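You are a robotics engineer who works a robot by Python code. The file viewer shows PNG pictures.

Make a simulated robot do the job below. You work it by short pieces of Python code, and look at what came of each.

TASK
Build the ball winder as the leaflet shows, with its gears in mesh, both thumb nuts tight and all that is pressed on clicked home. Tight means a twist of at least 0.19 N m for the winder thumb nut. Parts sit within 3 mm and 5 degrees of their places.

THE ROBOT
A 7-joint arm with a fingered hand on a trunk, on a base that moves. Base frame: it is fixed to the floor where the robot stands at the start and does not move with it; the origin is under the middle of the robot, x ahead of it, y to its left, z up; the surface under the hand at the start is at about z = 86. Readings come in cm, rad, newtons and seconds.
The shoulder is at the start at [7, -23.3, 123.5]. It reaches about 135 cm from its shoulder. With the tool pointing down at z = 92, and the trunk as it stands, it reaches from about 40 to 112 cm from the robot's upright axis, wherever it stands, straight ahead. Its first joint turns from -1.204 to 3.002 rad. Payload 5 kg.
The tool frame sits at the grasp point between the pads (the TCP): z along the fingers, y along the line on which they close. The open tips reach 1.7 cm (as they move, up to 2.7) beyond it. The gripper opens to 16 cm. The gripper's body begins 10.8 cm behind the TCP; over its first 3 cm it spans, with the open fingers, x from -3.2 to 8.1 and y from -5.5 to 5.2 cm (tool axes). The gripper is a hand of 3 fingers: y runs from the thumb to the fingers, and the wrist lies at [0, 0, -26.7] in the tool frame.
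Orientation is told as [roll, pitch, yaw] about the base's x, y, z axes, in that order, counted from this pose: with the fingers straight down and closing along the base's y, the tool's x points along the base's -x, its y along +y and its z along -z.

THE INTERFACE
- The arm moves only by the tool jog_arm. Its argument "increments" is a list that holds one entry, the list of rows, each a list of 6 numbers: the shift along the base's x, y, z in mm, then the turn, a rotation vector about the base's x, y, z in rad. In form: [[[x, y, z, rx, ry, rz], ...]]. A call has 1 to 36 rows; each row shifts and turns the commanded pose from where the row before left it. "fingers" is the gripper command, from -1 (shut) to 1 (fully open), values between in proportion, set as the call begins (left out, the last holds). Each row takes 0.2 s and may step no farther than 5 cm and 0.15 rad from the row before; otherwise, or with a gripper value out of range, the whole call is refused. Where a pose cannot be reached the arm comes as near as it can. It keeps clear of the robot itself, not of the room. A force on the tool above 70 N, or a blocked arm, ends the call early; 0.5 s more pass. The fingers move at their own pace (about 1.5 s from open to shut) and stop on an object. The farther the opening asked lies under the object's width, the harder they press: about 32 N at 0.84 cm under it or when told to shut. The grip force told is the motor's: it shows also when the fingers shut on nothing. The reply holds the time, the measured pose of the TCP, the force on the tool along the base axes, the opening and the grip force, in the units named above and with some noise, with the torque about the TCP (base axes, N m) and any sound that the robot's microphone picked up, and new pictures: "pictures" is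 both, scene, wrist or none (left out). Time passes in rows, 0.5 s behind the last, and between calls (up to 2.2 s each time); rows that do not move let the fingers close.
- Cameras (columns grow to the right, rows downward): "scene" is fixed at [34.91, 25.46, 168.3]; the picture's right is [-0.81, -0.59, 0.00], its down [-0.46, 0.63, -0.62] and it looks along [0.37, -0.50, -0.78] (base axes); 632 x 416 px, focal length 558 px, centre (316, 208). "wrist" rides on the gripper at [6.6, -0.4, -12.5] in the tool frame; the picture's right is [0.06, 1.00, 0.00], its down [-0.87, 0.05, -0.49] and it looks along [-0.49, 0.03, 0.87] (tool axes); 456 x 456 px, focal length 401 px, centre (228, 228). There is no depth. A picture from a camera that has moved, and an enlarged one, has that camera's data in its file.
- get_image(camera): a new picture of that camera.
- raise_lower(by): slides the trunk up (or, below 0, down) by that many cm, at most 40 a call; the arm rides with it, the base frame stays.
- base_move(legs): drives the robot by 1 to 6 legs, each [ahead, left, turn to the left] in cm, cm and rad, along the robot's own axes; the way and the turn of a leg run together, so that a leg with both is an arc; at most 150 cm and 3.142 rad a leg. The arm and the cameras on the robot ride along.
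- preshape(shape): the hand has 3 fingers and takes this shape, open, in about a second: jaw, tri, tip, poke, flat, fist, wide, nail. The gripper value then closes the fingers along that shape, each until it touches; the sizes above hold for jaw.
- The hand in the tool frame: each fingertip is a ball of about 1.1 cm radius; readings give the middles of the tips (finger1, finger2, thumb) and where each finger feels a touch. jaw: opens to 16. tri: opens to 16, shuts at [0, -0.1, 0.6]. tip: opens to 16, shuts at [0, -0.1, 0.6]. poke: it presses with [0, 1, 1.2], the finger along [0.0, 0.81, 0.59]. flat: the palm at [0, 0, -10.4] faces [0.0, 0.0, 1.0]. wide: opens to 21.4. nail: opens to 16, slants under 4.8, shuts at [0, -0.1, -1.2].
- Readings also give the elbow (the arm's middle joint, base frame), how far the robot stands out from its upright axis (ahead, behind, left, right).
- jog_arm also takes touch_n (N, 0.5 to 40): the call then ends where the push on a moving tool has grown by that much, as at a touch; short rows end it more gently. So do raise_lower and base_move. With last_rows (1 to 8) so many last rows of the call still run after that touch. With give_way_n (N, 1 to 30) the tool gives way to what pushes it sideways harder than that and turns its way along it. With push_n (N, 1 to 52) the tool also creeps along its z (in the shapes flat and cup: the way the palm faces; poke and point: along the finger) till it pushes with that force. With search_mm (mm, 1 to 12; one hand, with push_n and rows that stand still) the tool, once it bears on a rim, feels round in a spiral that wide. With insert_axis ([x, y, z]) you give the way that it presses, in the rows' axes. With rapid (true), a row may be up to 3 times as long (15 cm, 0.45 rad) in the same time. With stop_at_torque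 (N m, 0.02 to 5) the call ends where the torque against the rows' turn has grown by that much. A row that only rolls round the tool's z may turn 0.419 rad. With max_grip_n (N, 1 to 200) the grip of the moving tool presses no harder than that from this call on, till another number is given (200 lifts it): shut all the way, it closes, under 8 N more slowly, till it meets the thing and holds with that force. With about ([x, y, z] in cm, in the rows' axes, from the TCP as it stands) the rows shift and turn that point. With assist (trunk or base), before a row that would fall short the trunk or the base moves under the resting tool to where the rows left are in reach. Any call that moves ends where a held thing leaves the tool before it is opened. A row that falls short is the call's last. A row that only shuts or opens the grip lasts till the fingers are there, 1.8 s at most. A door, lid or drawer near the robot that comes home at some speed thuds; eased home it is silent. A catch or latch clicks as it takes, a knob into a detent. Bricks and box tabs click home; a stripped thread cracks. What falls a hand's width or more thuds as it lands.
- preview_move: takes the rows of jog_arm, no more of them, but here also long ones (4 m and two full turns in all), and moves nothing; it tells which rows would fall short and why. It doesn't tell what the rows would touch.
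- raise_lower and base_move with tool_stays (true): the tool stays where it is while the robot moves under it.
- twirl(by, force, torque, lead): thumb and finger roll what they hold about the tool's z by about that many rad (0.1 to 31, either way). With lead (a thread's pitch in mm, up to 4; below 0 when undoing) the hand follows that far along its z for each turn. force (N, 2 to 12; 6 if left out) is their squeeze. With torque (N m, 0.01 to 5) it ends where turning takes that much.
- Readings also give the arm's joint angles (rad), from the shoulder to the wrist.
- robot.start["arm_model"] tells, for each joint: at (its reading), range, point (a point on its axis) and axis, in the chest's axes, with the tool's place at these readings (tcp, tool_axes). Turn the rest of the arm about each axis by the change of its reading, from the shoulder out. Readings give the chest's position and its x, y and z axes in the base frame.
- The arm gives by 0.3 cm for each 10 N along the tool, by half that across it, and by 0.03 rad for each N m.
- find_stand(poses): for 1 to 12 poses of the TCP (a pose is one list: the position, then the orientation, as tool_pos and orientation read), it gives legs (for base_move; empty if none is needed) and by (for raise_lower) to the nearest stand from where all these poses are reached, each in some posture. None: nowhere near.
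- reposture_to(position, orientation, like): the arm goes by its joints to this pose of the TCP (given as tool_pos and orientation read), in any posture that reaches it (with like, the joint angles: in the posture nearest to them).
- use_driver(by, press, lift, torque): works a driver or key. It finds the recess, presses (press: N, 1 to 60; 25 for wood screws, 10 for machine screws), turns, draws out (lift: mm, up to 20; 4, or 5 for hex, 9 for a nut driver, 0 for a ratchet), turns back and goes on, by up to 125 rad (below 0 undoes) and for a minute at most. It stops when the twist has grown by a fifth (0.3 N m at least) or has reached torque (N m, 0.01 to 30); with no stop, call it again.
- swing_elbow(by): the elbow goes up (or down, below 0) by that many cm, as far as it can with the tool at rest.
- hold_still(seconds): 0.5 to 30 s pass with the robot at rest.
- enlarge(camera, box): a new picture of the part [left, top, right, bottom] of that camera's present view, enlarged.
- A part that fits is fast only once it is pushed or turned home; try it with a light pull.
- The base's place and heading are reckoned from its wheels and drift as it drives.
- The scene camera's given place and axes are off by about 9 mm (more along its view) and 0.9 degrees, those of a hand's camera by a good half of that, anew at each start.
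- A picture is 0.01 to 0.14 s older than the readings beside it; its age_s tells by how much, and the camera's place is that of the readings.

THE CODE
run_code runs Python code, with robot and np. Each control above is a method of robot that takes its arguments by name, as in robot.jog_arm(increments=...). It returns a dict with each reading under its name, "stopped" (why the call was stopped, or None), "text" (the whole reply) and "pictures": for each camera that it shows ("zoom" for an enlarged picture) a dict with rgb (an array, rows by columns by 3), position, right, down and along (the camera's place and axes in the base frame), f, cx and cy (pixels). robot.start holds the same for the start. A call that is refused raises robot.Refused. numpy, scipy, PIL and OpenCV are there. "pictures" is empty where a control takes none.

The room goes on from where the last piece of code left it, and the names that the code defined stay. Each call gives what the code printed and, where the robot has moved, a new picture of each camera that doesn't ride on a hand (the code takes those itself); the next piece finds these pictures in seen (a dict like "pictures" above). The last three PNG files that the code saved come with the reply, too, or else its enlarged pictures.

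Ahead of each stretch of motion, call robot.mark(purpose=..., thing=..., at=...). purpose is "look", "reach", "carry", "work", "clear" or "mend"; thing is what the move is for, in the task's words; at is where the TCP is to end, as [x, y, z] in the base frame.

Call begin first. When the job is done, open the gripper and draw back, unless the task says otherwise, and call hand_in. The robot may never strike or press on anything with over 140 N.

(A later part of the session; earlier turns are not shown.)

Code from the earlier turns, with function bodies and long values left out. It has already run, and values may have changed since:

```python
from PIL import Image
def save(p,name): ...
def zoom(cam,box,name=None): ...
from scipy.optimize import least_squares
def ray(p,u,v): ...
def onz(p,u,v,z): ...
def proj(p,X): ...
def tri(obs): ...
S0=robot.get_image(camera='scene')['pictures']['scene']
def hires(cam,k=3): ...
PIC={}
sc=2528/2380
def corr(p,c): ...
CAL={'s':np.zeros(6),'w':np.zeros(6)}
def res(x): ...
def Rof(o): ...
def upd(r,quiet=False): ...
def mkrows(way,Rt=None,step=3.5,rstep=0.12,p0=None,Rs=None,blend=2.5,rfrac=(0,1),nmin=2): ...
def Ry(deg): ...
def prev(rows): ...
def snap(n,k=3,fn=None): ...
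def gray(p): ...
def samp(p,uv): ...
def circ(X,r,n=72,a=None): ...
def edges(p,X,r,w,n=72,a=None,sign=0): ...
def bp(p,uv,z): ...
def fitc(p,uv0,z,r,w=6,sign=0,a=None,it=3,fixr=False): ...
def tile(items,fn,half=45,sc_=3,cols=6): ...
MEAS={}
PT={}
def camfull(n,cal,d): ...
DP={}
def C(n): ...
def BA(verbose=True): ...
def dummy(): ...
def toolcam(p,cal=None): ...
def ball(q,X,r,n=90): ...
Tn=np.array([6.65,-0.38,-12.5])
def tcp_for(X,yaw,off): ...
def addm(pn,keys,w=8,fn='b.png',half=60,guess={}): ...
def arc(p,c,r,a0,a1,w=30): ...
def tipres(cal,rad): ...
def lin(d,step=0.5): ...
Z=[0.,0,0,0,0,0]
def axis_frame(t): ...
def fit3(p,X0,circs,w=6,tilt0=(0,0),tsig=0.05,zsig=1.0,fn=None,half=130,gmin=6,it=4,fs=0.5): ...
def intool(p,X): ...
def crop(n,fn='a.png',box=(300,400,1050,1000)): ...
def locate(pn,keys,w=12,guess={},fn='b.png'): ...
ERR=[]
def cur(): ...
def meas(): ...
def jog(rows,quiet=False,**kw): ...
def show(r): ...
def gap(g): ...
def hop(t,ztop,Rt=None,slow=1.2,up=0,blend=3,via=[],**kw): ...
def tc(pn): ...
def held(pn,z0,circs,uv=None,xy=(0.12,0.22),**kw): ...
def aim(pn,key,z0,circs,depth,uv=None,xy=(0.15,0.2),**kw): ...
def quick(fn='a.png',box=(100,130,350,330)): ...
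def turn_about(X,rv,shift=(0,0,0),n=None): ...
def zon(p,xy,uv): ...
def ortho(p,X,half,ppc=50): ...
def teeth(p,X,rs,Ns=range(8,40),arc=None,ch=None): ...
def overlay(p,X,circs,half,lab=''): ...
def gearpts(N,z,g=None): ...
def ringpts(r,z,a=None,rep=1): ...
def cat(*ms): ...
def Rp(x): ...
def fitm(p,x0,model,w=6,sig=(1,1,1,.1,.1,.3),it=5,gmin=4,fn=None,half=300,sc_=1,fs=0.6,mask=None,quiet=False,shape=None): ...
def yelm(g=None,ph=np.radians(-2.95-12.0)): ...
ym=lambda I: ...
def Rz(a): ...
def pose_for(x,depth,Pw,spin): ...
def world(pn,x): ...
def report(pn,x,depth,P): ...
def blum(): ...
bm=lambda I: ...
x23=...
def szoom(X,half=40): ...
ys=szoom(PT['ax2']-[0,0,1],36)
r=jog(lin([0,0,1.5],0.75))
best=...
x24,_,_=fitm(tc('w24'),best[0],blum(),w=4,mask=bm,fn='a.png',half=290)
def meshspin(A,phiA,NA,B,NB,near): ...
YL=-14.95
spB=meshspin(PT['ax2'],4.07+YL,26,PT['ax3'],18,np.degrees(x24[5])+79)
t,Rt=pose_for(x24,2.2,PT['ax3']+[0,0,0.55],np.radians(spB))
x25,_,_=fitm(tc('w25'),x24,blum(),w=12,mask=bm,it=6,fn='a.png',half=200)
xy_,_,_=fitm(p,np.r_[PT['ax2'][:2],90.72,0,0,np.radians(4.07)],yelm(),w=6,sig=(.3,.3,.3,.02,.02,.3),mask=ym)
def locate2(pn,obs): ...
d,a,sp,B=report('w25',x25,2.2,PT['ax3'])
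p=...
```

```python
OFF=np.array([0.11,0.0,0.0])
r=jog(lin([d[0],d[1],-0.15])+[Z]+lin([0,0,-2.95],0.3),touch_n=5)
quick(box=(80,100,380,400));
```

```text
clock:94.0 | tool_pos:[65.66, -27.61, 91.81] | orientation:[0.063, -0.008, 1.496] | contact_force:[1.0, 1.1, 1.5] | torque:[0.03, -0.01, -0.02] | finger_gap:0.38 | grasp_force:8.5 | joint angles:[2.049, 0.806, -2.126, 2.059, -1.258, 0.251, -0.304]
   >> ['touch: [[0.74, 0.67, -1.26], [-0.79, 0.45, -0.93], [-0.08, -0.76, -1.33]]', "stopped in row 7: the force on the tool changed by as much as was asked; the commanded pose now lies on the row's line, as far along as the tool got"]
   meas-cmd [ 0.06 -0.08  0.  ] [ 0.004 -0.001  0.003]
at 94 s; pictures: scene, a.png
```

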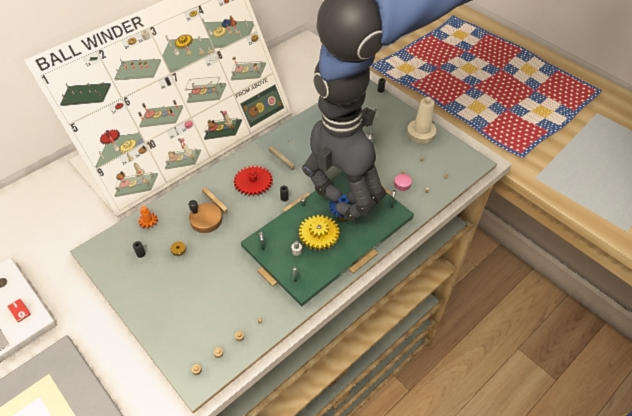

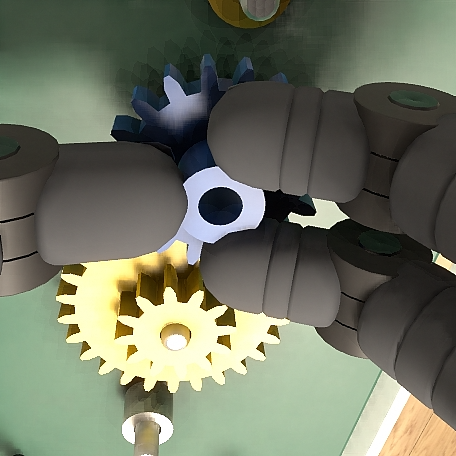

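```python
snap('w26',3)
p=locate('w26',['ax1','ax2','ax4'],fn='b.png')
x26,_,_=fitm(tc('w26'),x25,blum(),w=8,mask=None,it=6,fn='a.png',half=300)
d,a,sp,B=report('w26',x26,2.2,PT['ax3'])
```

```text
locate w26 [ 0.    -0.     0.002 -0.015 -0.102  0.001] {'ax1': 0.7, 'ax2': 1.9, 'ax4': 2.5}
fitm [0.021 0.28  1.501] tilt [-2.6 -0.7] spin -111.38 inl 177 / 191 
axis [ 0.015 -0.023  1.   ] spin -25.43 mouth [ 65.367 -27.519  91.154] pin-mouth [-0.124  0.2    0.054]
at 94 s; pictures: b.png, a.png
```

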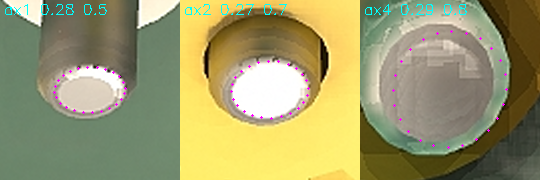

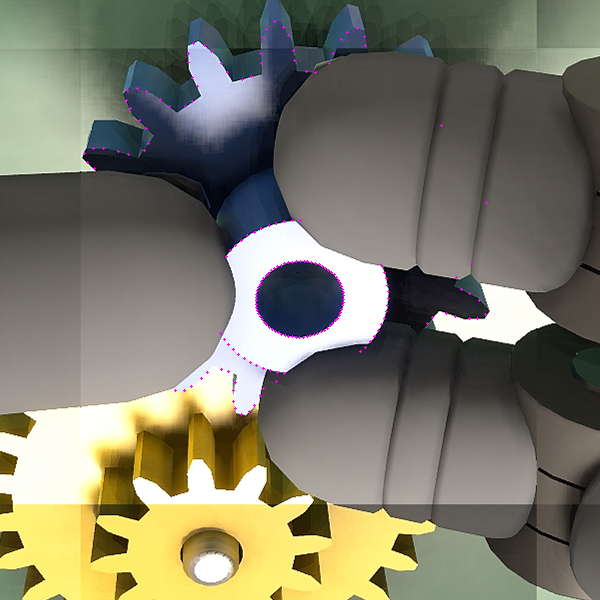

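```python
r=jog(lin([-0.09,0.17,0.03],0.1)+[Z]+lin([0,0,-2.5],0.3),touch_n=6)
quick(box=(80,100,380,400));
```

```text
clock:97.4 | tool_pos:[65.63, -27.3, 89.64] | orientation:[0.063, -0.008, 1.496] | contact_force:[-0.5, -0.4, 1.2] | torque:[0.04, -0.01, 0.0] | finger_gap:0.35 | grasp_force:9.3 | joint angles:[2.012, 0.803, -2.128, 2.058, -1.243, 0.218, -0.3]
   >> ['touch: [[0.68, 0.61, -1.16], [-0.79, 0.63, -1.13], [-0.12, -0.72, -1.2]]', "stopped in row 12: the force on the tool changed by as much as was asked; the commanded pose now lies on the row's line, as far along as the tool got"]
   meas-cmd [0.12 0.06 0.  ] [ 0.004 -0.001  0.003]
at 97 s; pictures: scene, a.png
```

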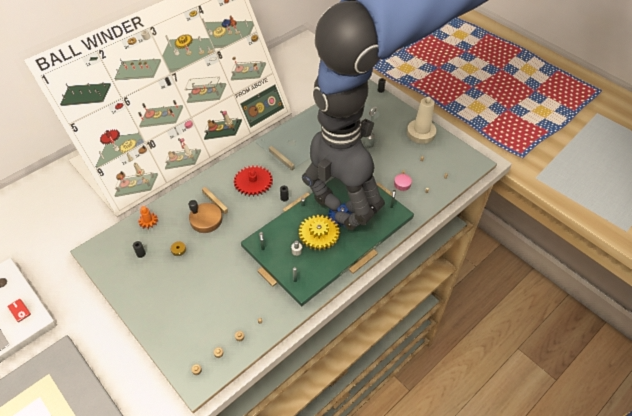

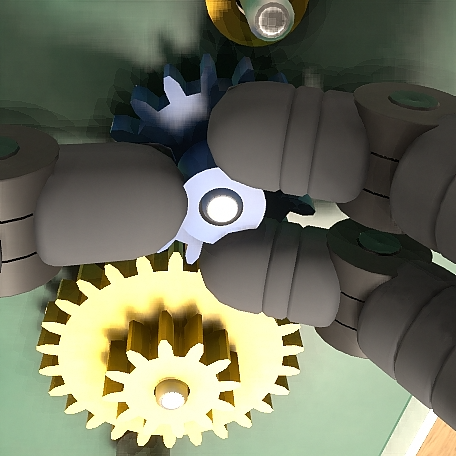

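```python
L=[]
for a_,b_ in [((178,1295),(1023,379)),((1017,1615),(570,547)),((183,1740),(881,219)),((1345,1432),(450,793))]:
    X,e=tri([(C('w0'),*a_),(C('s0'),b_[0]*sc,b_[1]*sc)]);L.append(X);print(X,np.round(e,2))
L=np.array(L);n=np.linalg.svd(L-L.mean(0))[2][2];n*=-np.sign(n[0]);print('normal',n)
LEAF=(L.mean(0),n)
def leafdist(X): return (np.asarray(X)-LEAF[0])@LEAF[1]
for z in (89,92,95,100,110):print(z,leafdist([93.66,-7.57,z]),leafdist([84.3,-25.8,z]))
for k,uv in {'sl3':(1366,279),'sl4':(1439,300)}.items():pass
z=zoom('scene',[335,55,440,124],'a.png')
```

```text
[ 93.304 -43.424  90.397] [0.04 0.04]
[101.453 -17.88   93.747] [0.04 0.04]
[ 99.709 -40.537 100.024] [0.05 0.05]
[99.988 -6.344 87.185] [0.03 0.03]
normal [-0.839  0.198  0.508]
89 6.055566104815288 10.301910580716362
92 7.578255929908426 11.8246004058095
95 9.100945755001565 13.347290230902638
100 11.638762130156795 15.88510660605787
110 16.714394880467257 20.96073935636833
at 97 s; pictures: a.png
```

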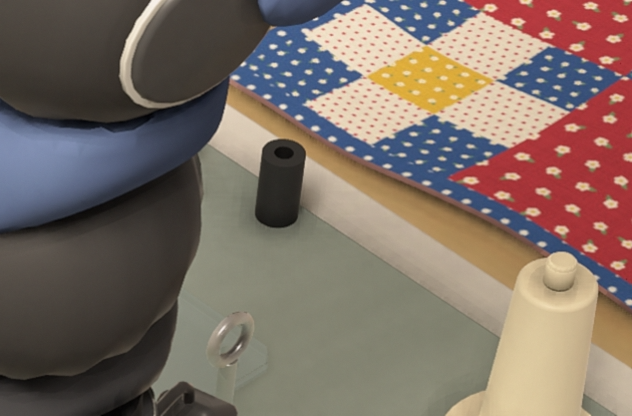

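```python
robot.mark(purpose='clear',thing='blue gear',at=[65.5,-27.3,94])
jog(lin([0,0,0.2],0.2),fingers=gap(2.4),quiet=True)
t=tcp_for(PT['or'],74,[0.0,0.25,0])+OFF;t[2]=90.35
robot.mark(purpose='reach',thing='orange gear',at=list(t))
p0,_=cur()
jog(mkrows([[p0[0],p0[1],96.5],[82,-15,99]],Ry(74),rfrac=(0.2,1)),quiet=True)
upd(robot.preshape(shape='tip'),True)
snap('w27',3)
rows=mkrows([[t[0],t[1],97.5],t+[0,0,1.2]],Ry(74),step=2.2)+lin([0,0,-1.2],0.4);prev(rows)
r=jog(rows,fingers=gap(2.8),max_grip_n=12);print(r['fingertips'])
snap('w28',3);crop('w28',box=(200,250,1150,950))
def orm(): return cat(gearpts(12,-2.4),ringpts(0.78,0),ringpts(0.5,0,np.arange(100,261,8.)))
om=lambda I:(I[:,0]-I[:,2])>50
x28,_,_=fitm(tc('w28'),[0,0.2,90.38-r['tool_pos'][2],0,0,np.radians(10.7-74)],orm(),w=16,it=6,sig=(1,1,.3,.02,.02,.1),mask=om,fn='b.png',half=200,sc_=2)
```

```text
meas-cmd [-0.    0.03  0.02] [ 0.004 -0.001  0.003]
   meas-cmd [ 0.2  -0.15 -0.31] [0.003 0.001 0.   ]
every row is in reach
fingertips at the last pose, as now bent (base frame): [[85.0, -6.7, 89.6], [85.9, -3.8, 89.6], [102.5, -10.1, 89.7]]
clock:104.7 | tool_pos:[94.03, -7.43, 90.21] | orientation:[0.001, -0.005, 1.293] | contact_force:[0.0, -0.6, 0.2] | torque:[-0.03, -0.02, 0.01] | finger_gap:2.82 | grasp_force:0.0 | joint angles:[1.888, 0.229, -2.157, 1.248, -1.173, 0.447, -0.274]
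   meas-cmd [ 0.02  0.21 -0.14] [ 0.005 -0.     0.001]
[[1.5, 2.29, 0.6], [-1.55, 2.33, 0.61], [0.01, -2.59, 0.4]]
fitm [-0.033  0.259  0.287] tilt [ 0.1 -0.3] spin -63.22 inl 140 / 179
at 105 s; pictures: scene, a.png, b.png
```

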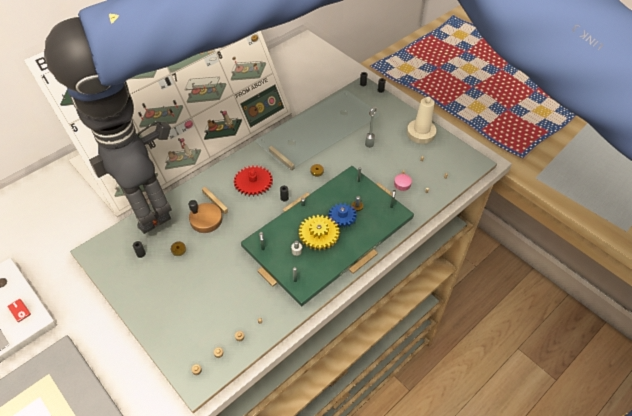

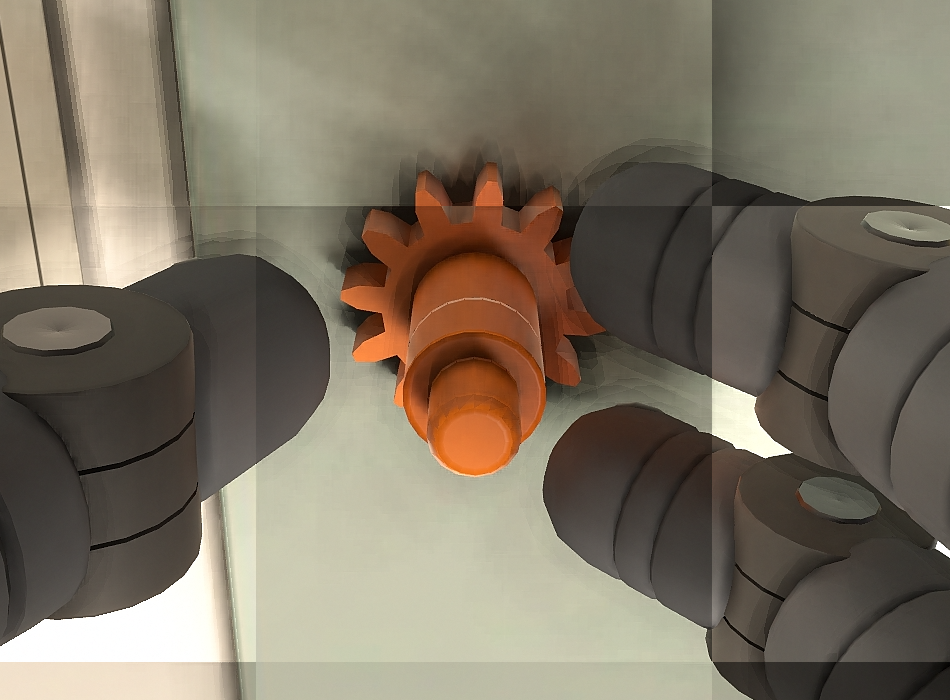

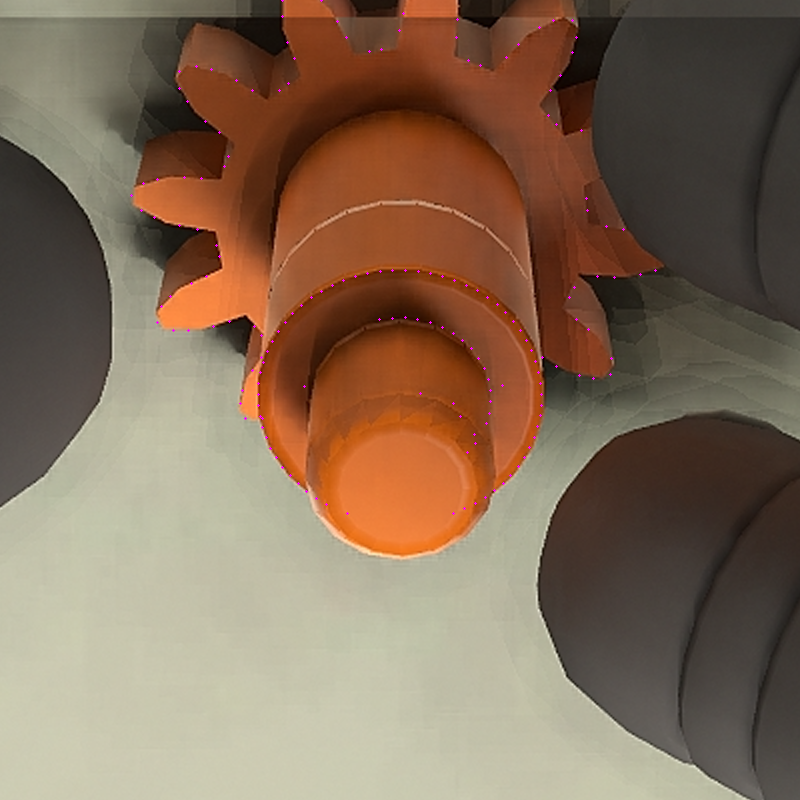

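```python
r=jog(lin([0,0,0.08])+[Z]*6,fingers=-1,max_grip_n=8);print(r['fingertips'])
assert r['grasp_force']>4
robot.mark(purpose='carry',thing='orange gear',at=[64.7,-31.1,91.9])
r=jog(lin([0,0,1.5],0.75));print(r['fingertips'])
snap('w29',3)
def orm(): return cat(gearpts(12,-2.4),ringpts(0.8,0),ringpts(0.5,0,np.arange(100,261,8.)),ringpts(0.48,0.8,np.arange(-80,81,6.)),ringpts(0.8,-1.0,np.arange(110,251,6.)))
best=max((fitm(tc('w29'),[0,0.3,0.22,np.radians(tx),np.radians(ty),x28[5]+np.radians(ds)],orm(),w=12,mask=om,quiet=True) for tx in (-5,0,5) for ty in (-3,3) for ds in (-5,0,5)),key=lambda b:b[1])
x29,_,_=fitm(tc('w29'),best[0],orm(),w=4,mask=om,fn='a.png',half=230,sc_=2)
```

```text
clock:107.1 | tool_pos:[93.88, -7.54, 90.2] | orientation:[0.001, -0.005, 1.293] | contact_force:[0.9, 0.5, 0.1] | torque:[0.02, 0.01, 0.03] | finger_gap:0.48 | grasp_force:8.0 | joint angles:[1.89, 0.229, -2.155, 1.248, -1.175, 0.447, -0.274]
   >> ['mean force: [-0.15, 0.08, 0.0]', 'touch: [[0.69, 0.56, 0.57], [-0.82, 0.71, 0.55], [0.0, -0.39, 0.41]]']
   meas-cmd [-0.13  0.1  -0.23] [ 0.005 -0.     0.001]
[[1.49, 1.01, 0.51], [-1.47, 1.09, 0.59], [0.04, -1.36, 0.4]]
clock:108.1 | tool_pos:[93.98, -7.69, 91.81] | orientation:[0.001, -0.005, 1.293] | contact_force:[0.3, 0.4, 0.1] | torque:[-0.03, -0.03, 0.01] | finger_gap:0.48 | grasp_force:7.8 | joint angles:[1.906, 0.23, -2.15, 1.251, -1.189, 0.457, -0.279]
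   >> ['touch: [[0.73, 0.62, 0.61], [-0.79, 0.7, 0.59], [-0.01, -0.38, 0.36]]']
   meas-cmd [-0.03 -0.05 -0.12] [ 0.005 -0.     0.001]
[[1.49, 1.01, 0.51], [-1.47, 1.09, 0.59], [0.04, -1.36, 0.4]]
fitm [0.045 0.341 0.108] tilt [-1.5  0.4] spin -64.81 inl 115 / 145
at 108 s; pictures: scene, a.png
```

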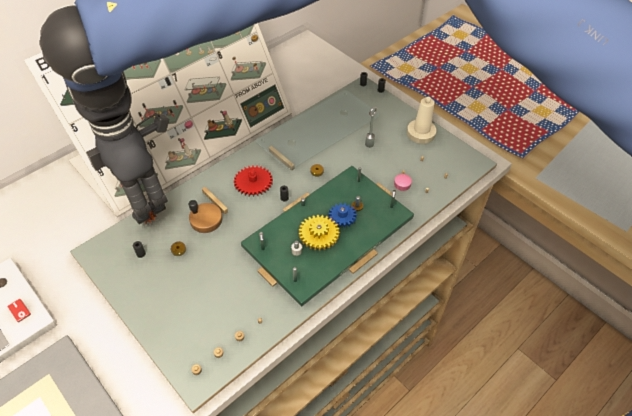

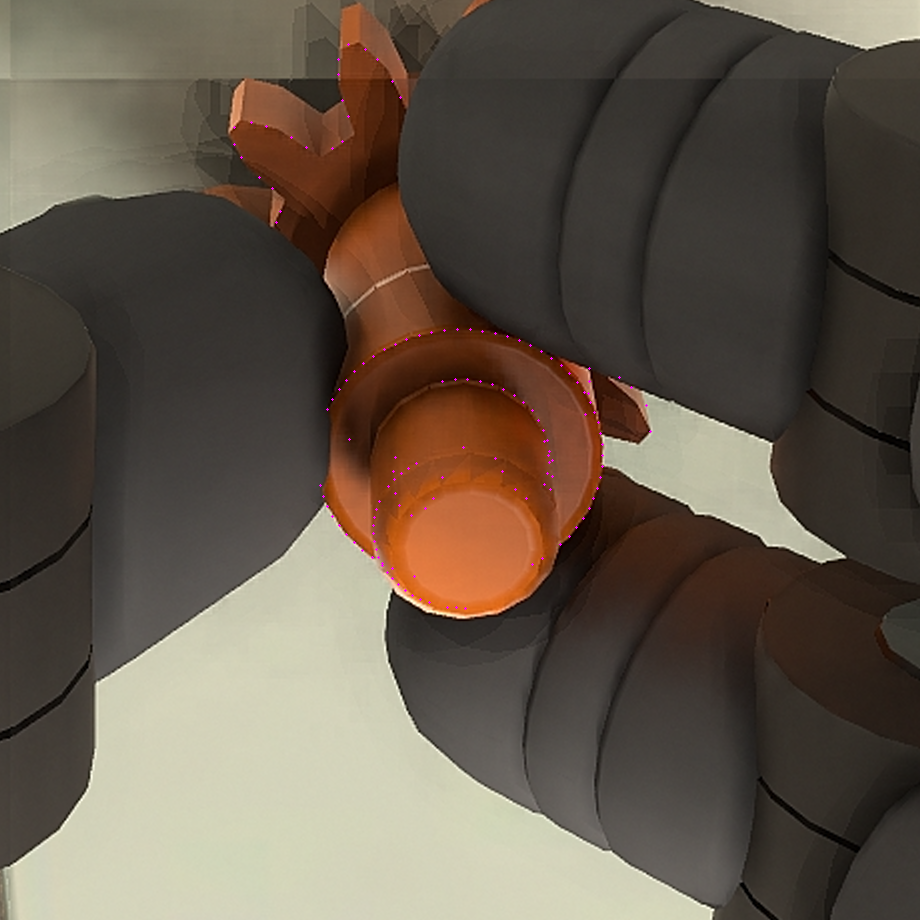

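```python
def near_teeth(N,z,amin=110,amax=250,spin=0):
    P,T=gearpts(N,z);a=(np.degrees(np.arctan2(P[:,1],P[:,0]))+spin)%360;k=(a>amin)&(a<amax);return P[k],T[k]
def rot(m,deg):
    R=Rz(np.radians(deg));return m[0]@R.T,m[1]@R.T
def orm2(g,sp=-63.5):
    return cat(gearpts(12,-2.4),rot(cat(ringpts(g[0],-0.03,np.r_[np.arange(-130,-55,4.),np.arange(55,130,4.)]),ringpts(g[1],0,np.arange(135,226,5.)),ringpts(g[2],0,np.arange(130,231,8.)),ringpts(0.49,g[3],np.arange(-70,71,5.)),ringpts(0.8,g[4],np.arange(120,241,6.)),ringpts(0.8,-2.4,np.arange(120,241,6.))),-sp))
x28b,_,go=fitm(tc('w28'),x28,orm2,w=6,it=6,sig=(1,1,.3,.002,.002,.1),shape=[0.8,0.78,0.5,0.8,-0.9],mask=om,fn='b.png',half=200,sc_=2)
best=max((fitm(tc('w29'),[0,0.33,x28b[2]+0.05,np.radians(tx),np.radians(ty),x28[5]+np.radians(ds)],orm2(go),w=10,sig=(1,1,.05,.1,.1,.3),mask=om,quiet=True) for tx in (-3,0) for ty in (-2,0,2) for ds in (-3,0)),key=lambda b:b[1])
x29,_,_=fitm(tc('w29'),best[0],orm2(go),w=4,mask=om,fn='a.png',half=200,sc_=2)
ys=szoom(PT['ax3']-[0,0,1],36)
xb_,_,_=fitm(ys,np.r_[PT['ax3'][:2],91.0,0,0,np.radians(-25.5)],blum(),w=4,sig=(.3,.3,.01,.02,.02,.3),mask=bm)
```

```text
fitm [0.027 0.271 0.176] tilt [-0.2 -0. ] spin -63.3 inl 220 / 243 [ 0.8    0.799  0.496  0.841 -0.948]
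fitm [-0.022  0.342  0.262] tilt [-1.5 -0.1] spin -65.14 inl 117 / 147 
fitm [ 65.253 -27.466  91.   ] tilt [-0.5 -0.4] spin -27.37 inl 312 / 338
at 108 s; pictures: b.png, a.png
```

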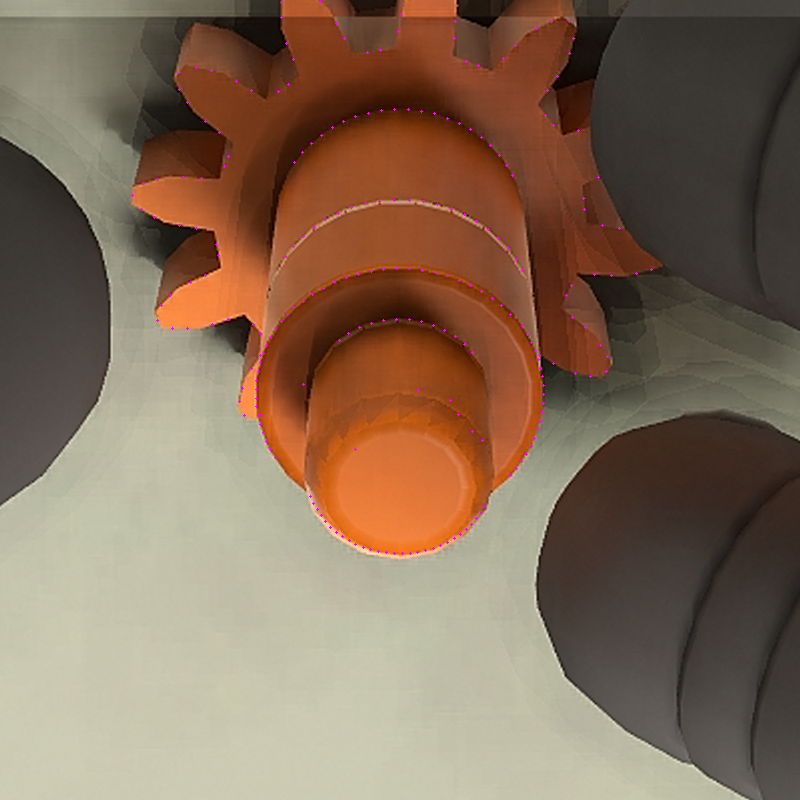

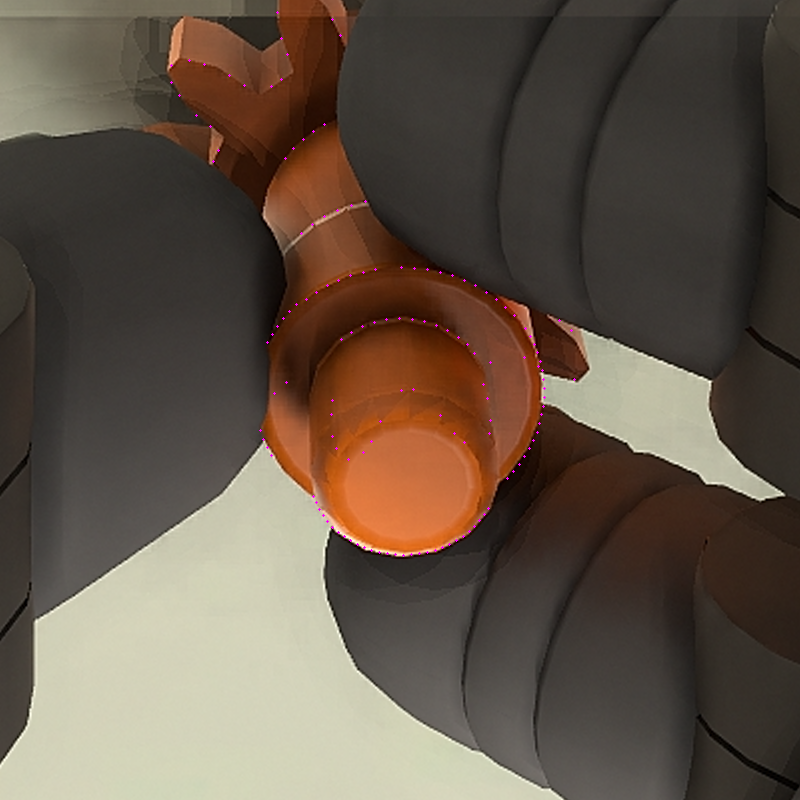

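```python
spO=meshspin(PT['ax3'],-27.0,18,PT['ax4'],12,np.degrees(x29[5])+70);print(spO,spO-np.degrees(x29[5]))
t,Rt=pose_for(x29,3.2,PT['ax4']+OFF+[0,0,0.55],np.radians(spO));print(t)
jog(hop(t,97.3,Rt,slow=1.2))
snap('w30',3);crop('w30','c.png',box=(200,300,1200,1300))
p=locate('w30',['ax1','ax2','ax3','gpin','pBL','pFL'])
x30,_,_=fitm(tc('w30'),x29,orm2(go),w=8,mask=om,it=6,fn='a.png',half=200)
d,a,sp,B=report('w30',x30,3.2,PT['ax4'])
xb_,_,_=fitm(p,np.r_[PT['ax3'][:2],91.0,0,0,np.radians(-26.5)],blum(),w=6,sig=(.3,.3,.05,.01,.01,.3),mask=bm)
print('want',meshspin(PT['ax3'],np.degrees(xb_[5]),18,PT['ax4'],12,sp))
```

```text
8.458426883626828 73.59748440420378
[ 64.831 -31.125  94.688]
clock:112.0 | tool_pos:[64.9, -31.11, 94.64] | orientation:[0.026, 0.0, 1.285] | contact_force:[0.1, 0.1, -0.2] | torque:[-0.03, -0.03, 0.01] | finger_gap:0.48 | grasp_force:8.0 | joint angles:[2.138, 0.867, -2.169, 2.098, -1.271, 0.255, -0.131]
   >> ['touch: [[0.68, 0.59, 0.61], [-0.85, 0.65, 0.6], [0.01, -0.5, 0.48]]']
   meas-cmd [ 0.07  0.02 -0.05] [ 0.001 -0.001  0.   ]
locate w30 [ 0.001  0.     0.    -0.084 -0.104  0.031] {'ax1': 1.7, 'ax2': 2.6, 'ax3': 4.9, 'gpin': 16.6}
fitm [-0.008  0.338  0.217] tilt [-1.5  0. ] spin -64.92 inl 135 / 149 
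axis [ 0.002 -0.001  1.   ] spin 8.88 mouth [ 64.44  -31.11   91.712] pin-mouth [-0.047  0.059 -0.502]
fitm [ 65.226 -27.339  91.143] tilt [ 0.8 -0.3] spin -27.44 inl 89 / 92 
want 9.116143054188825
at 112 s; pictures: scene, c.png, b.png, a.png
```

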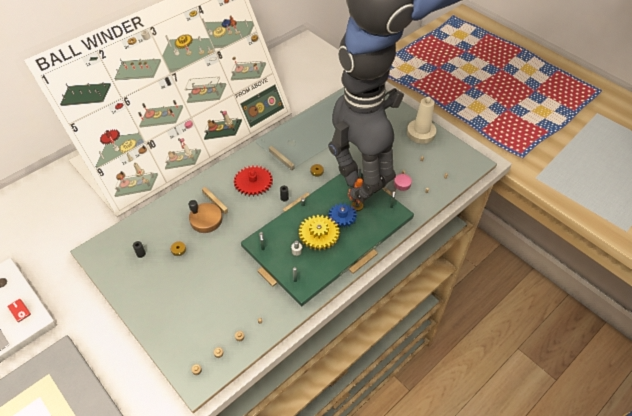

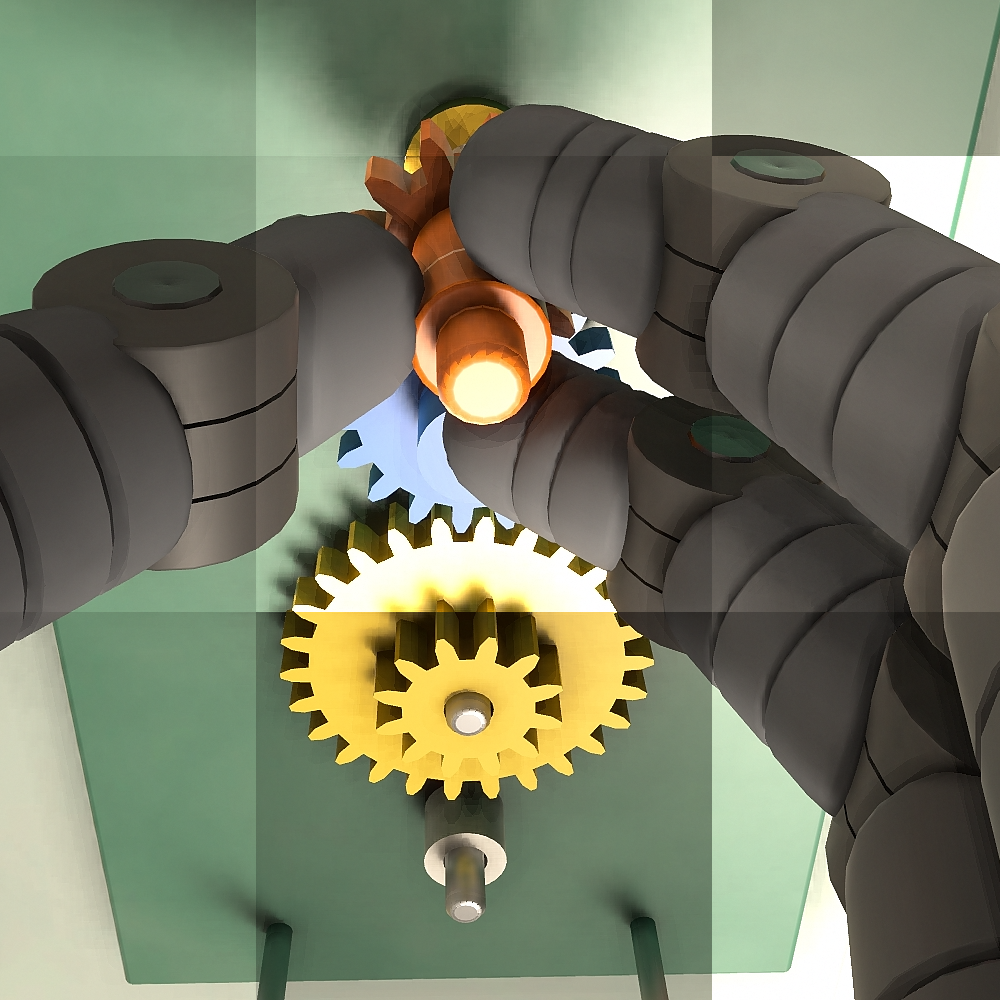

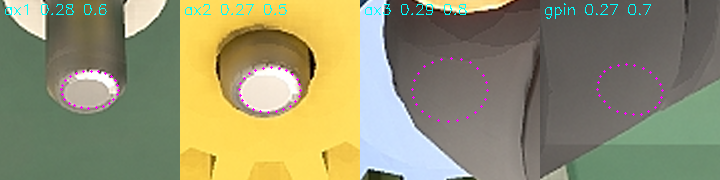

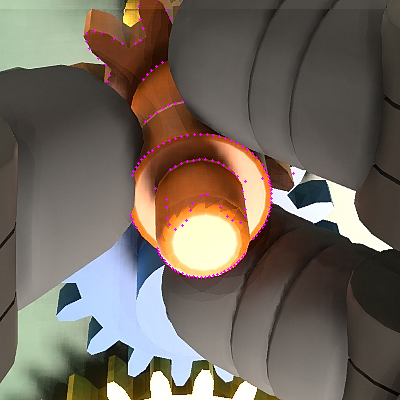

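```python
MEAS.pop(('ax3','w30'),None)
p=locate2('w30',[('ax1',MEAS[('ax1','w30')][0],1),('ax2',MEAS[('ax2','w30')][0],1)])
d,a,sp,B=report('w30',x30,3.2,PT['ax4'])
def fix(d,k=0.7):
    e=ERR[-1][1];c=d[:2]+k*(e[:2]-[0.01,-0.02]);print('shift',c);return c
c=fix(d);assert np.linalg.norm(c)<0.25
r=jog(lin([c[0],c[1],-0.15])+lin([0,0,-2.9],0.3),touch_n=6)
quick(box=(80,100,380,400));
```

```text
locate w30 [-0.     0.     0.001 -0.074  0.007 -0.009] {'ax1': [0.4, -0.1], 'ax2': [-0.2, 0.1]}
axis [0.002 0.    1.   ] spin 8.91 mouth [ 64.45  -31.002  91.672] pin-mouth [-0.057 -0.05  -0.462]
shift [-0.015 -0.025]
clock:114.9 | tool_pos:[65.0, -31.12, 92.11] | orientation:[0.026, 0.0, 1.285] | contact_force:[-0.2, 0.1, 1.1] | torque:[-0.01, 0.0, -0.02] | finger_gap:0.48 | grasp_force:8.2 | joint angles:[2.107, 0.864, -2.189, 2.093, -1.241, 0.218, -0.133]
   >> ['touch: [[0.66, 0.59, 0.56], [-0.73, 0.65, 0.59], [0.01, -0.43, 0.37]]', "stopped in row 11: the force on the tool changed by as much as was asked; the commanded pose now lies on the row's line, as far along as the tool got"]
   meas-cmd [0.18 0.03 0.  ] [ 0.001 -0.001  0.   ]
at 115 s; pictures: scene, a.png
```

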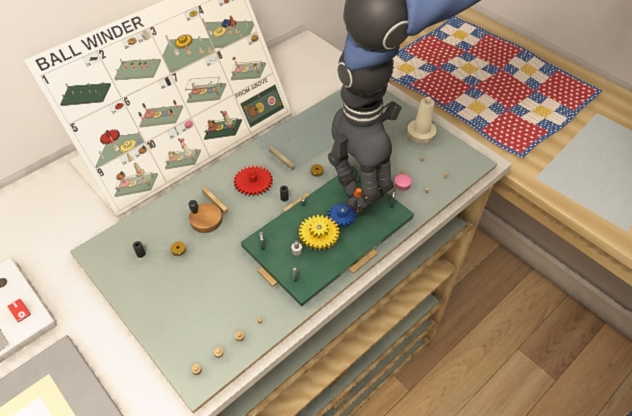

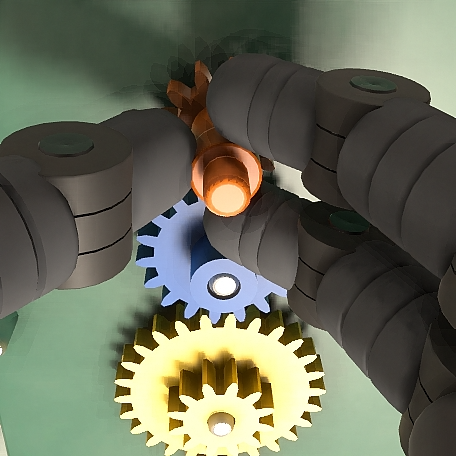

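```python
snap('w31',3)
p=locate('w31',['ax1','ax2','ax3'],fn=None)
x31,_,_=fitm(tc('w31'),x30,orm2(go),w=8,mask=om,it=6,fn='a.png',half=250)
d,a,sp,B=report('w31',x31,3.2,PT['ax4'])
xb_,_,_=fitm(p,np.r_[PT['ax3'][:2],91.0,0,0,np.radians(-27.4)],blum(),w=6,sig=(.3,.3,.3,.03,.03,.3),mask=bm)
xy_,_,_=fitm(p,np.r_[PT['ax2'][:2],90.8,0,0,np.radians(4.07)],yelm(),w=6,sig=(.3,.3,.3,.02,.02,.3),mask=ym)
print('want',meshspin(PT['ax3'],np.degrees(xb_[5]),18,PT['ax4'],12,sp))
z=zoom('scene',[310,170,400,229],'b.png')
```

```text
locate w31 [-0.     0.     0.001 -0.04   0.063  0.012] {'ax1': 1.2, 'ax2': 2.2, 'ax3': 0.1}
fitm [-0.026  0.39   0.296] tilt [-1.4 -0. ] spin -64.94 inl 113 / 140 
axis [ 0.004 -0.001  1.   ] spin 8.94 mouth [ 64.432 -31.076  89.112] pin-mouth [-0.038  0.024  2.098]
fitm [ 65.265 -27.259  91.142] tilt [ 0.7 -0.4] spin -28.08 inl 230 / 237 
fitm [ 66.492 -21.858  90.911] tilt [ 0.1 -0. ] spin 4.1 inl 343 / 468 
want 10.084697939293278
at 115 s; pictures: a.png, b.png
```

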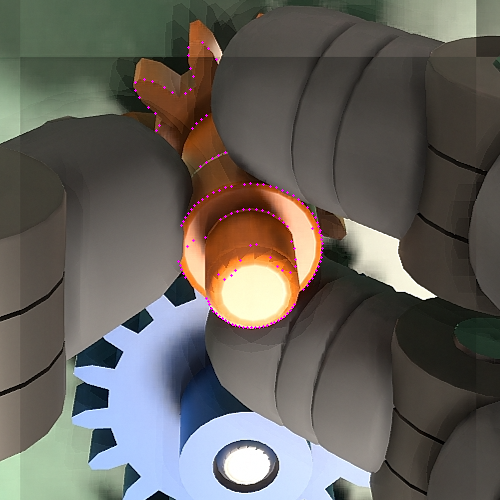

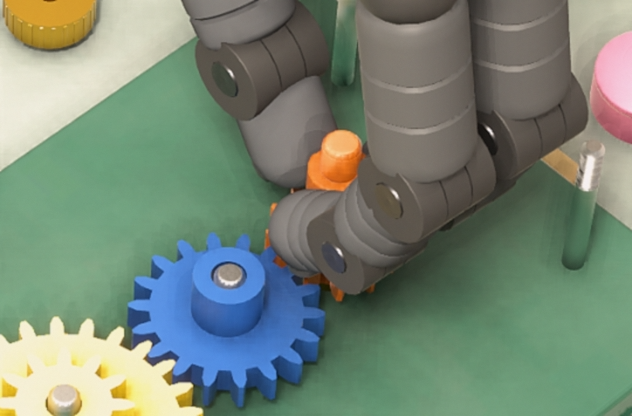

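```python
ZP=88.57
robot.mark(purpose='clear',thing='orange gear',at=[64.8,-31.1,96])
jog([Z],fingers=gap(2.2),quiet=True)
t=tcp_for(PT['red'],48,[0.0,0.25,0])+OFF;t[2]=88.4
robot.mark(purpose='reach',thing='red gear',at=[t[0],t[1],88.05])
p0,_=cur()
jog(mkrows([[p0[0],p0[1],97.5],[77,-27.5,99]],Ry(55),rfrac=(0.3,1)),quiet=True)
upd(robot.preshape(shape='nail'),True)
snap('w32',3);PIC['s3']=hires('scene',4)
rows=mkrows([[t[0],t[1],96.5],t+[0,0,1.2]],Ry(48),step=1.8)+lin([0,0,-1.2],0.4)
r=jog(rows,fingers=gap(2.8),max_grip_n=12);print(r['fingertips'])
snap('w33',3);crop('w33',box=(150,200,1200,1000))
def redm(sp=-47.5): return cat(gearpts(28,-1.4),rot(cat(ringpts(0.8,-0.03,np.r_[np.arange(-130,-55,4.),np.arange(55,130,4.)]),ringpts(0.8,0,np.arange(135,226,5.)),ringpts(0.5,0,np.arange(130,231,8.)),ringpts(0.49,0.84,np.arange(-70,71,5.)),ringpts(0.8,-1.4,np.arange(120,241,6.))),-sp))
rm=lambda I:(I[:,0]-I[:,1])>50
x33,_,_=fitm(tc('w33'),[0,0.2,89.38-r['tool_pos'][2],0,0,np.radians(0.5-48)],redm(),w=16,it=6,sig=(1,1,.3,.02,.02,.1),mask=rm)
```

```text
meas-cmd [ 0.17  0.02 -0.02] [ 0.001 -0.001  0.   ]
   meas-cmd [ 0.07 -0.22 -0.39] [ 0.004 -0.003  0.006]
clock:122.1 | tool_pos:[84.72, -26.0, 88.21] | orientation:[0.003, 0.001, 0.846] | contact_force:[-0.4, -0.1, 0.1] | torque:[-0.03, -0.01, -0.01] | finger_gap:2.8 | grasp_force:0.1 | joint angles:[1.929, 0.592, -2.15, 1.593, -1.192, 0.283, 0.126]
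   meas-cmd [ 0.11 -0.05 -0.19] [0.001 0.003 0.008]
[[1.44, 2.44, -1.19], [-1.5, 2.41, -1.15], [-0.04, -2.66, -1.4]]
fitm [0.035 0.355 1.325] tilt [-4.4  1.4] spin -45.05 inl 91 / 154
at 122 s; pictures: scene, a.png
```

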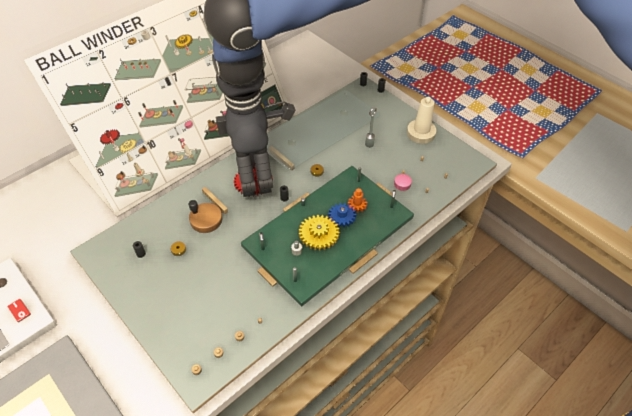

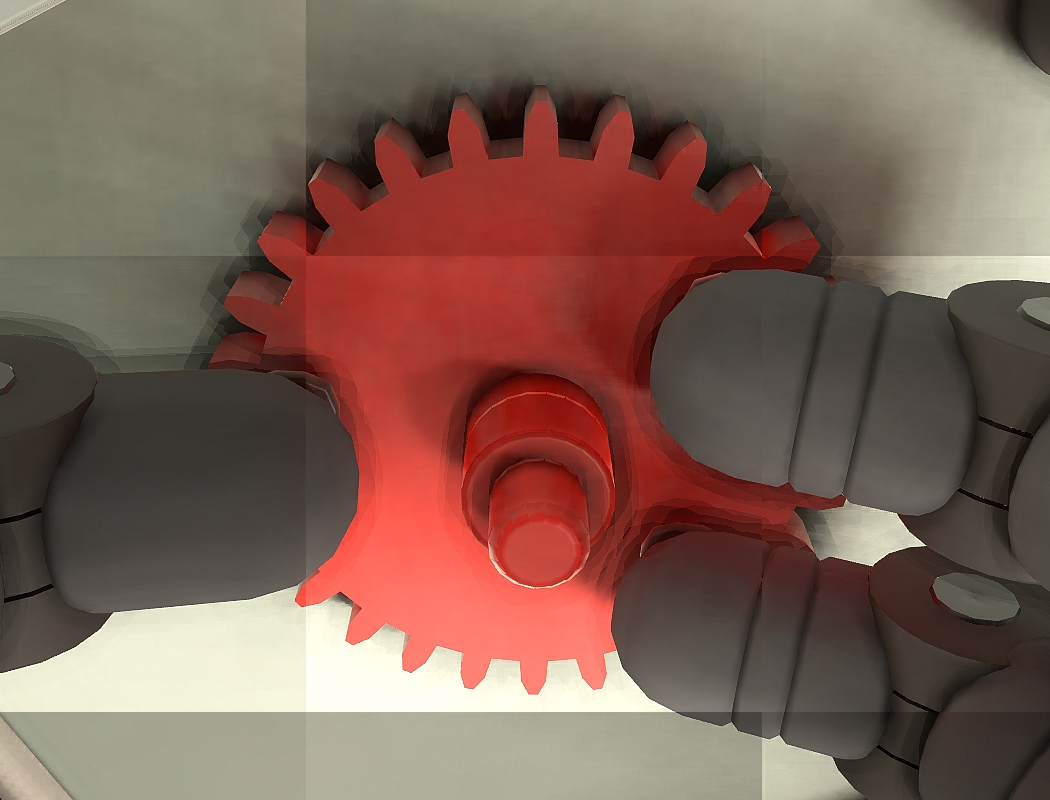

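```python
def multi(q,x0,model,mask,dxs=(0,),dys=(0,),txs=(0,),tys=(0,),dss=(0,),w=10,sig=(1,1,.3,.1,.1,.3),fn='a.png',half=250,sc_=1):
    best=max((fitm(q,np.array(x0)+[dx,dy,0,np.radians(tx),np.radians(ty),np.radians(ds)],model,w=w,sig=sig,mask=mask,quiet=True) for dx in dxs for dy in dys for tx in txs for ty in tys for ds in dss),key=lambda b:b[1])
    return fitm(q,best[0],model,w=4,sig=sig,mask=mask,fn=fn,half=half,sc_=sc_)[0]
x33=multi(tc('w33'),[0,0.45,1.2,0,0,np.radians(-47.9)],redm(),rm,dxs=(-.1,.05),dys=(-.1,0,.1),sig=(1,1,.3,.01,.01,.1),fn=None)
xy_,_,_=fitm(C('s3'),np.r_[PT['ax2'][:2],90.9,0,0,np.radians(4.07)],yelm(),w=4,sig=(.3,.3,.05,.02,.02,.3),mask=ym)
Image.fromarray(PIC['s3']['rgb'][720:1120,1120:1620]).resize((1000,800),Image.LANCZOS).save('a.png')
```

```text
fitm [0.056 0.418 1.273] tilt [-0.3  0.3] spin -47.94 inl 258 / 303 
fitm [ 66.463 -21.88   90.929] tilt [-0.4 -0.3] spin 4.06 inl 477 / 490
at 122 s; pictures: a.png
```

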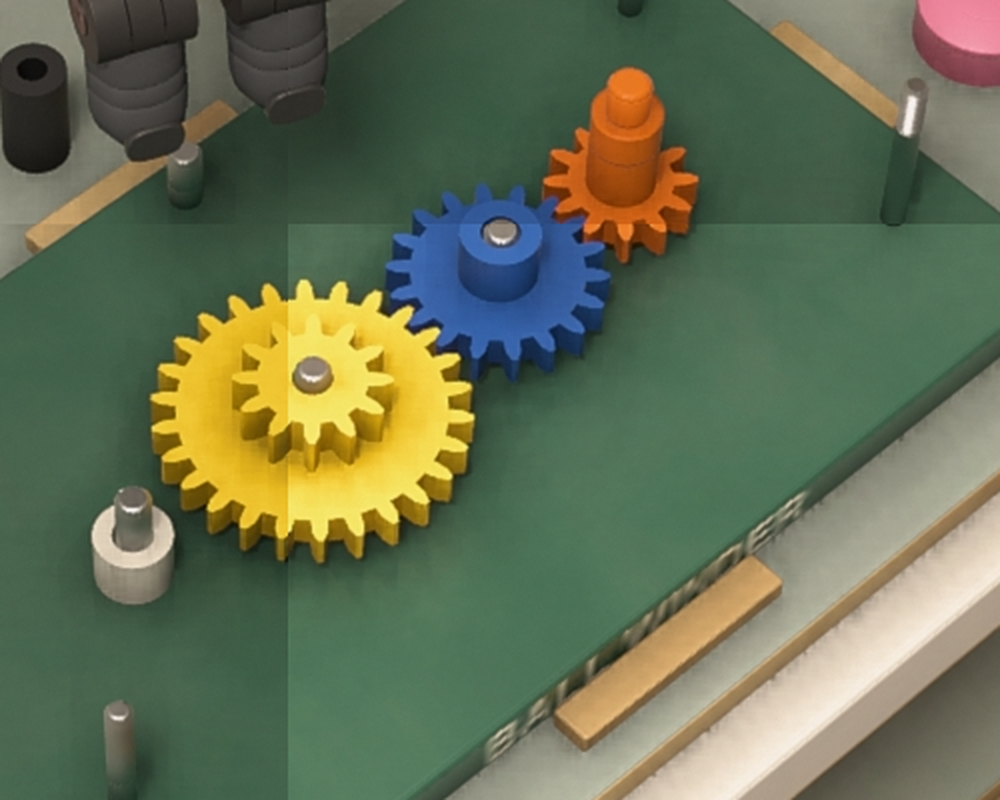

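```python
r=jog(lin(Ry(48)@[-0.03,0.13,0]+[0,0,-0.06])+[Z]*5,fingers=-1,max_grip_n=9);print(r['fingertips'])
assert r['grasp_force']>4
robot.mark(purpose='carry',thing='red gear',at=[68,-17,90.9])
r=jog(lin([0,0,1.5],0.75));print(r['fingertips'])
snap('w34',3)
x34=multi(tc('w34'),[0.03,0.33,1.4,0,0,x33[5]],redm(),rm,txs=(-5,-2,1),tys=(-2,2),dss=(-3,0,3),half=400)
```

```text
clock:123.8 | tool_pos:[84.61, -25.89, 88.11] | orientation:[0.003, 0.001, 0.846] | contact_force:[-0.5, -1.1, -0.1] | torque:[0.02, 0.02, 0.0] | finger_gap:0.33 | grasp_force:5.9 | joint angles:[1.927, 0.592, -2.149, 1.595, -1.19, 0.281, 0.129]
   >> ['mean force: [-0.22, -0.2, 0.19]', 'touch: [[0.7, 0.64, -1.26], [-0.75, 0.62, -1.17], [-0.07, -0.57, -1.29]]']
   meas-cmd [ 0.08 -0.05 -0.23] [0.001 0.003 0.008]
[[1.56, 1.06, -1.19], [-1.53, 1.02, -1.23], [0.01, -1.5, -1.33]]
clock:124.6 | tool_pos:[84.48, -25.79, 89.63] | orientation:[0.003, -0.001, 0.846] | contact_force:[0.3, -0.3, -0.1] | torque:[0.01, -0.01, 0.0] | finger_gap:0.28 | grasp_force:6.1 | joint angles:[1.944, 0.595, -2.14, 1.602, -1.208, 0.291, 0.129]
   >> ['touch: [[0.71, 0.69, -1.18], [-0.77, 0.57, -1.2], [-0.07, -0.45, -1.22]]']
   meas-cmd [-0.05  0.05 -0.21] [0.003 0.002 0.008]
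[[1.45, 0.95, -1.19], [-1.53, 1.02, -1.23], [0.01, -1.5, -1.33]]
fitm [-0.013  0.276  1.462] tilt [-1.6  0.4] spin -48.77 inl 169 / 217
at 125 s; pictures: scene, a.png
```

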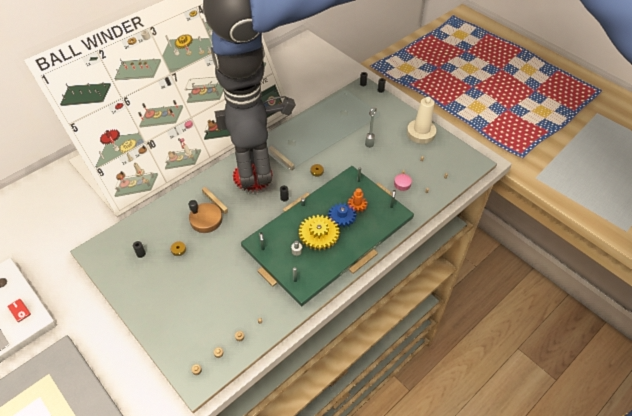

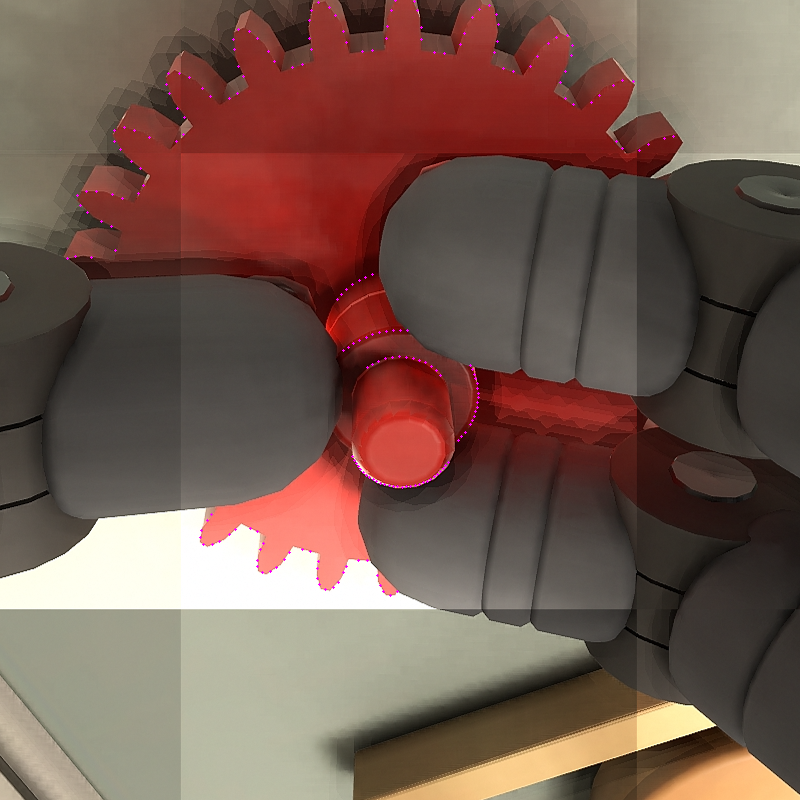

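```python
spR=meshspin(PT['ax2'],4.06,12,PT['ax1'],28,np.degrees(x34[5])+83);print(spR,spR-np.degrees(x34[5]))
t,Rt=pose_for(x34,2.2,PT['ax1']+OFF+[0,0,0.6],np.radians(spR));print(t)
jog(hop(t,96.3,Rt,slow=1.2,blend=2.5))
snap('w35',3);crop('w35','c.png',box=(0,0,1368,1200))
p=locate('w35',['ax2','pBL','pFL'])
x35,_,_=fitm(tc('w35'),x34,redm(),w=8,mask=rm,it=6)
d,a,sp,B=report('w35',x35,2.2,PT['ax1'])
xy_,_,_=fitm(p,np.r_[PT['ax2'][:2],90.9,0,0,np.radians(4.07)],yelm(),w=6,sig=(.3,.3,.3,.02,.02,.3),mask=ym)
print('want',meshspin(PT['ax2'],np.degrees(xy_[5]),12,PT['ax1'],28,sp))
```

```text
37.606631954298905 86.37683262537789
[ 67.958 -16.957  92.54 ]
clock:127.6 | tool_pos:[68.05, -16.83, 92.44] | orientation:[0.034, -0.009, 1.507] | contact_force:[-0.9, 0.6, -0.5] | torque:[0.03, 0.0, 0.01] | finger_gap:0.17 | grasp_force:6.7 | joint angles:[2.042, 0.613, -2.107, 2.023, -1.18, 0.264, -0.155]
   >> ['touch: [[0.69, 0.74, -1.2], [-0.7, 0.56, -1.18], [-0.13, -0.47, -1.3]]']
   meas-cmd [ 0.09  0.13 -0.1 ] [ 0.002  0.005 -0.   ]
locate w35 [-0.     0.001 -0.003 -0.043 -0.059 -0.049] {'ax2': 0.5, 'pBL': 0.7, 'pFL': 21.0}
fitm [-0.026  0.308  1.468] tilt [-2.1  1. ] spin -48.26 inl 147 / 184 
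axis [-0.004  0.007  1.   ] spin 38.22 mouth [ 67.669 -16.944  91.557] pin-mouth [-0.056 -0.021 -0.348]
fitm [ 66.488 -21.884  90.908] tilt [0.3 0.2] spin 3.99 inl 254 / 292 
want 37.63826482195026
at 128 s; pictures: scene, c.png, b.png
```

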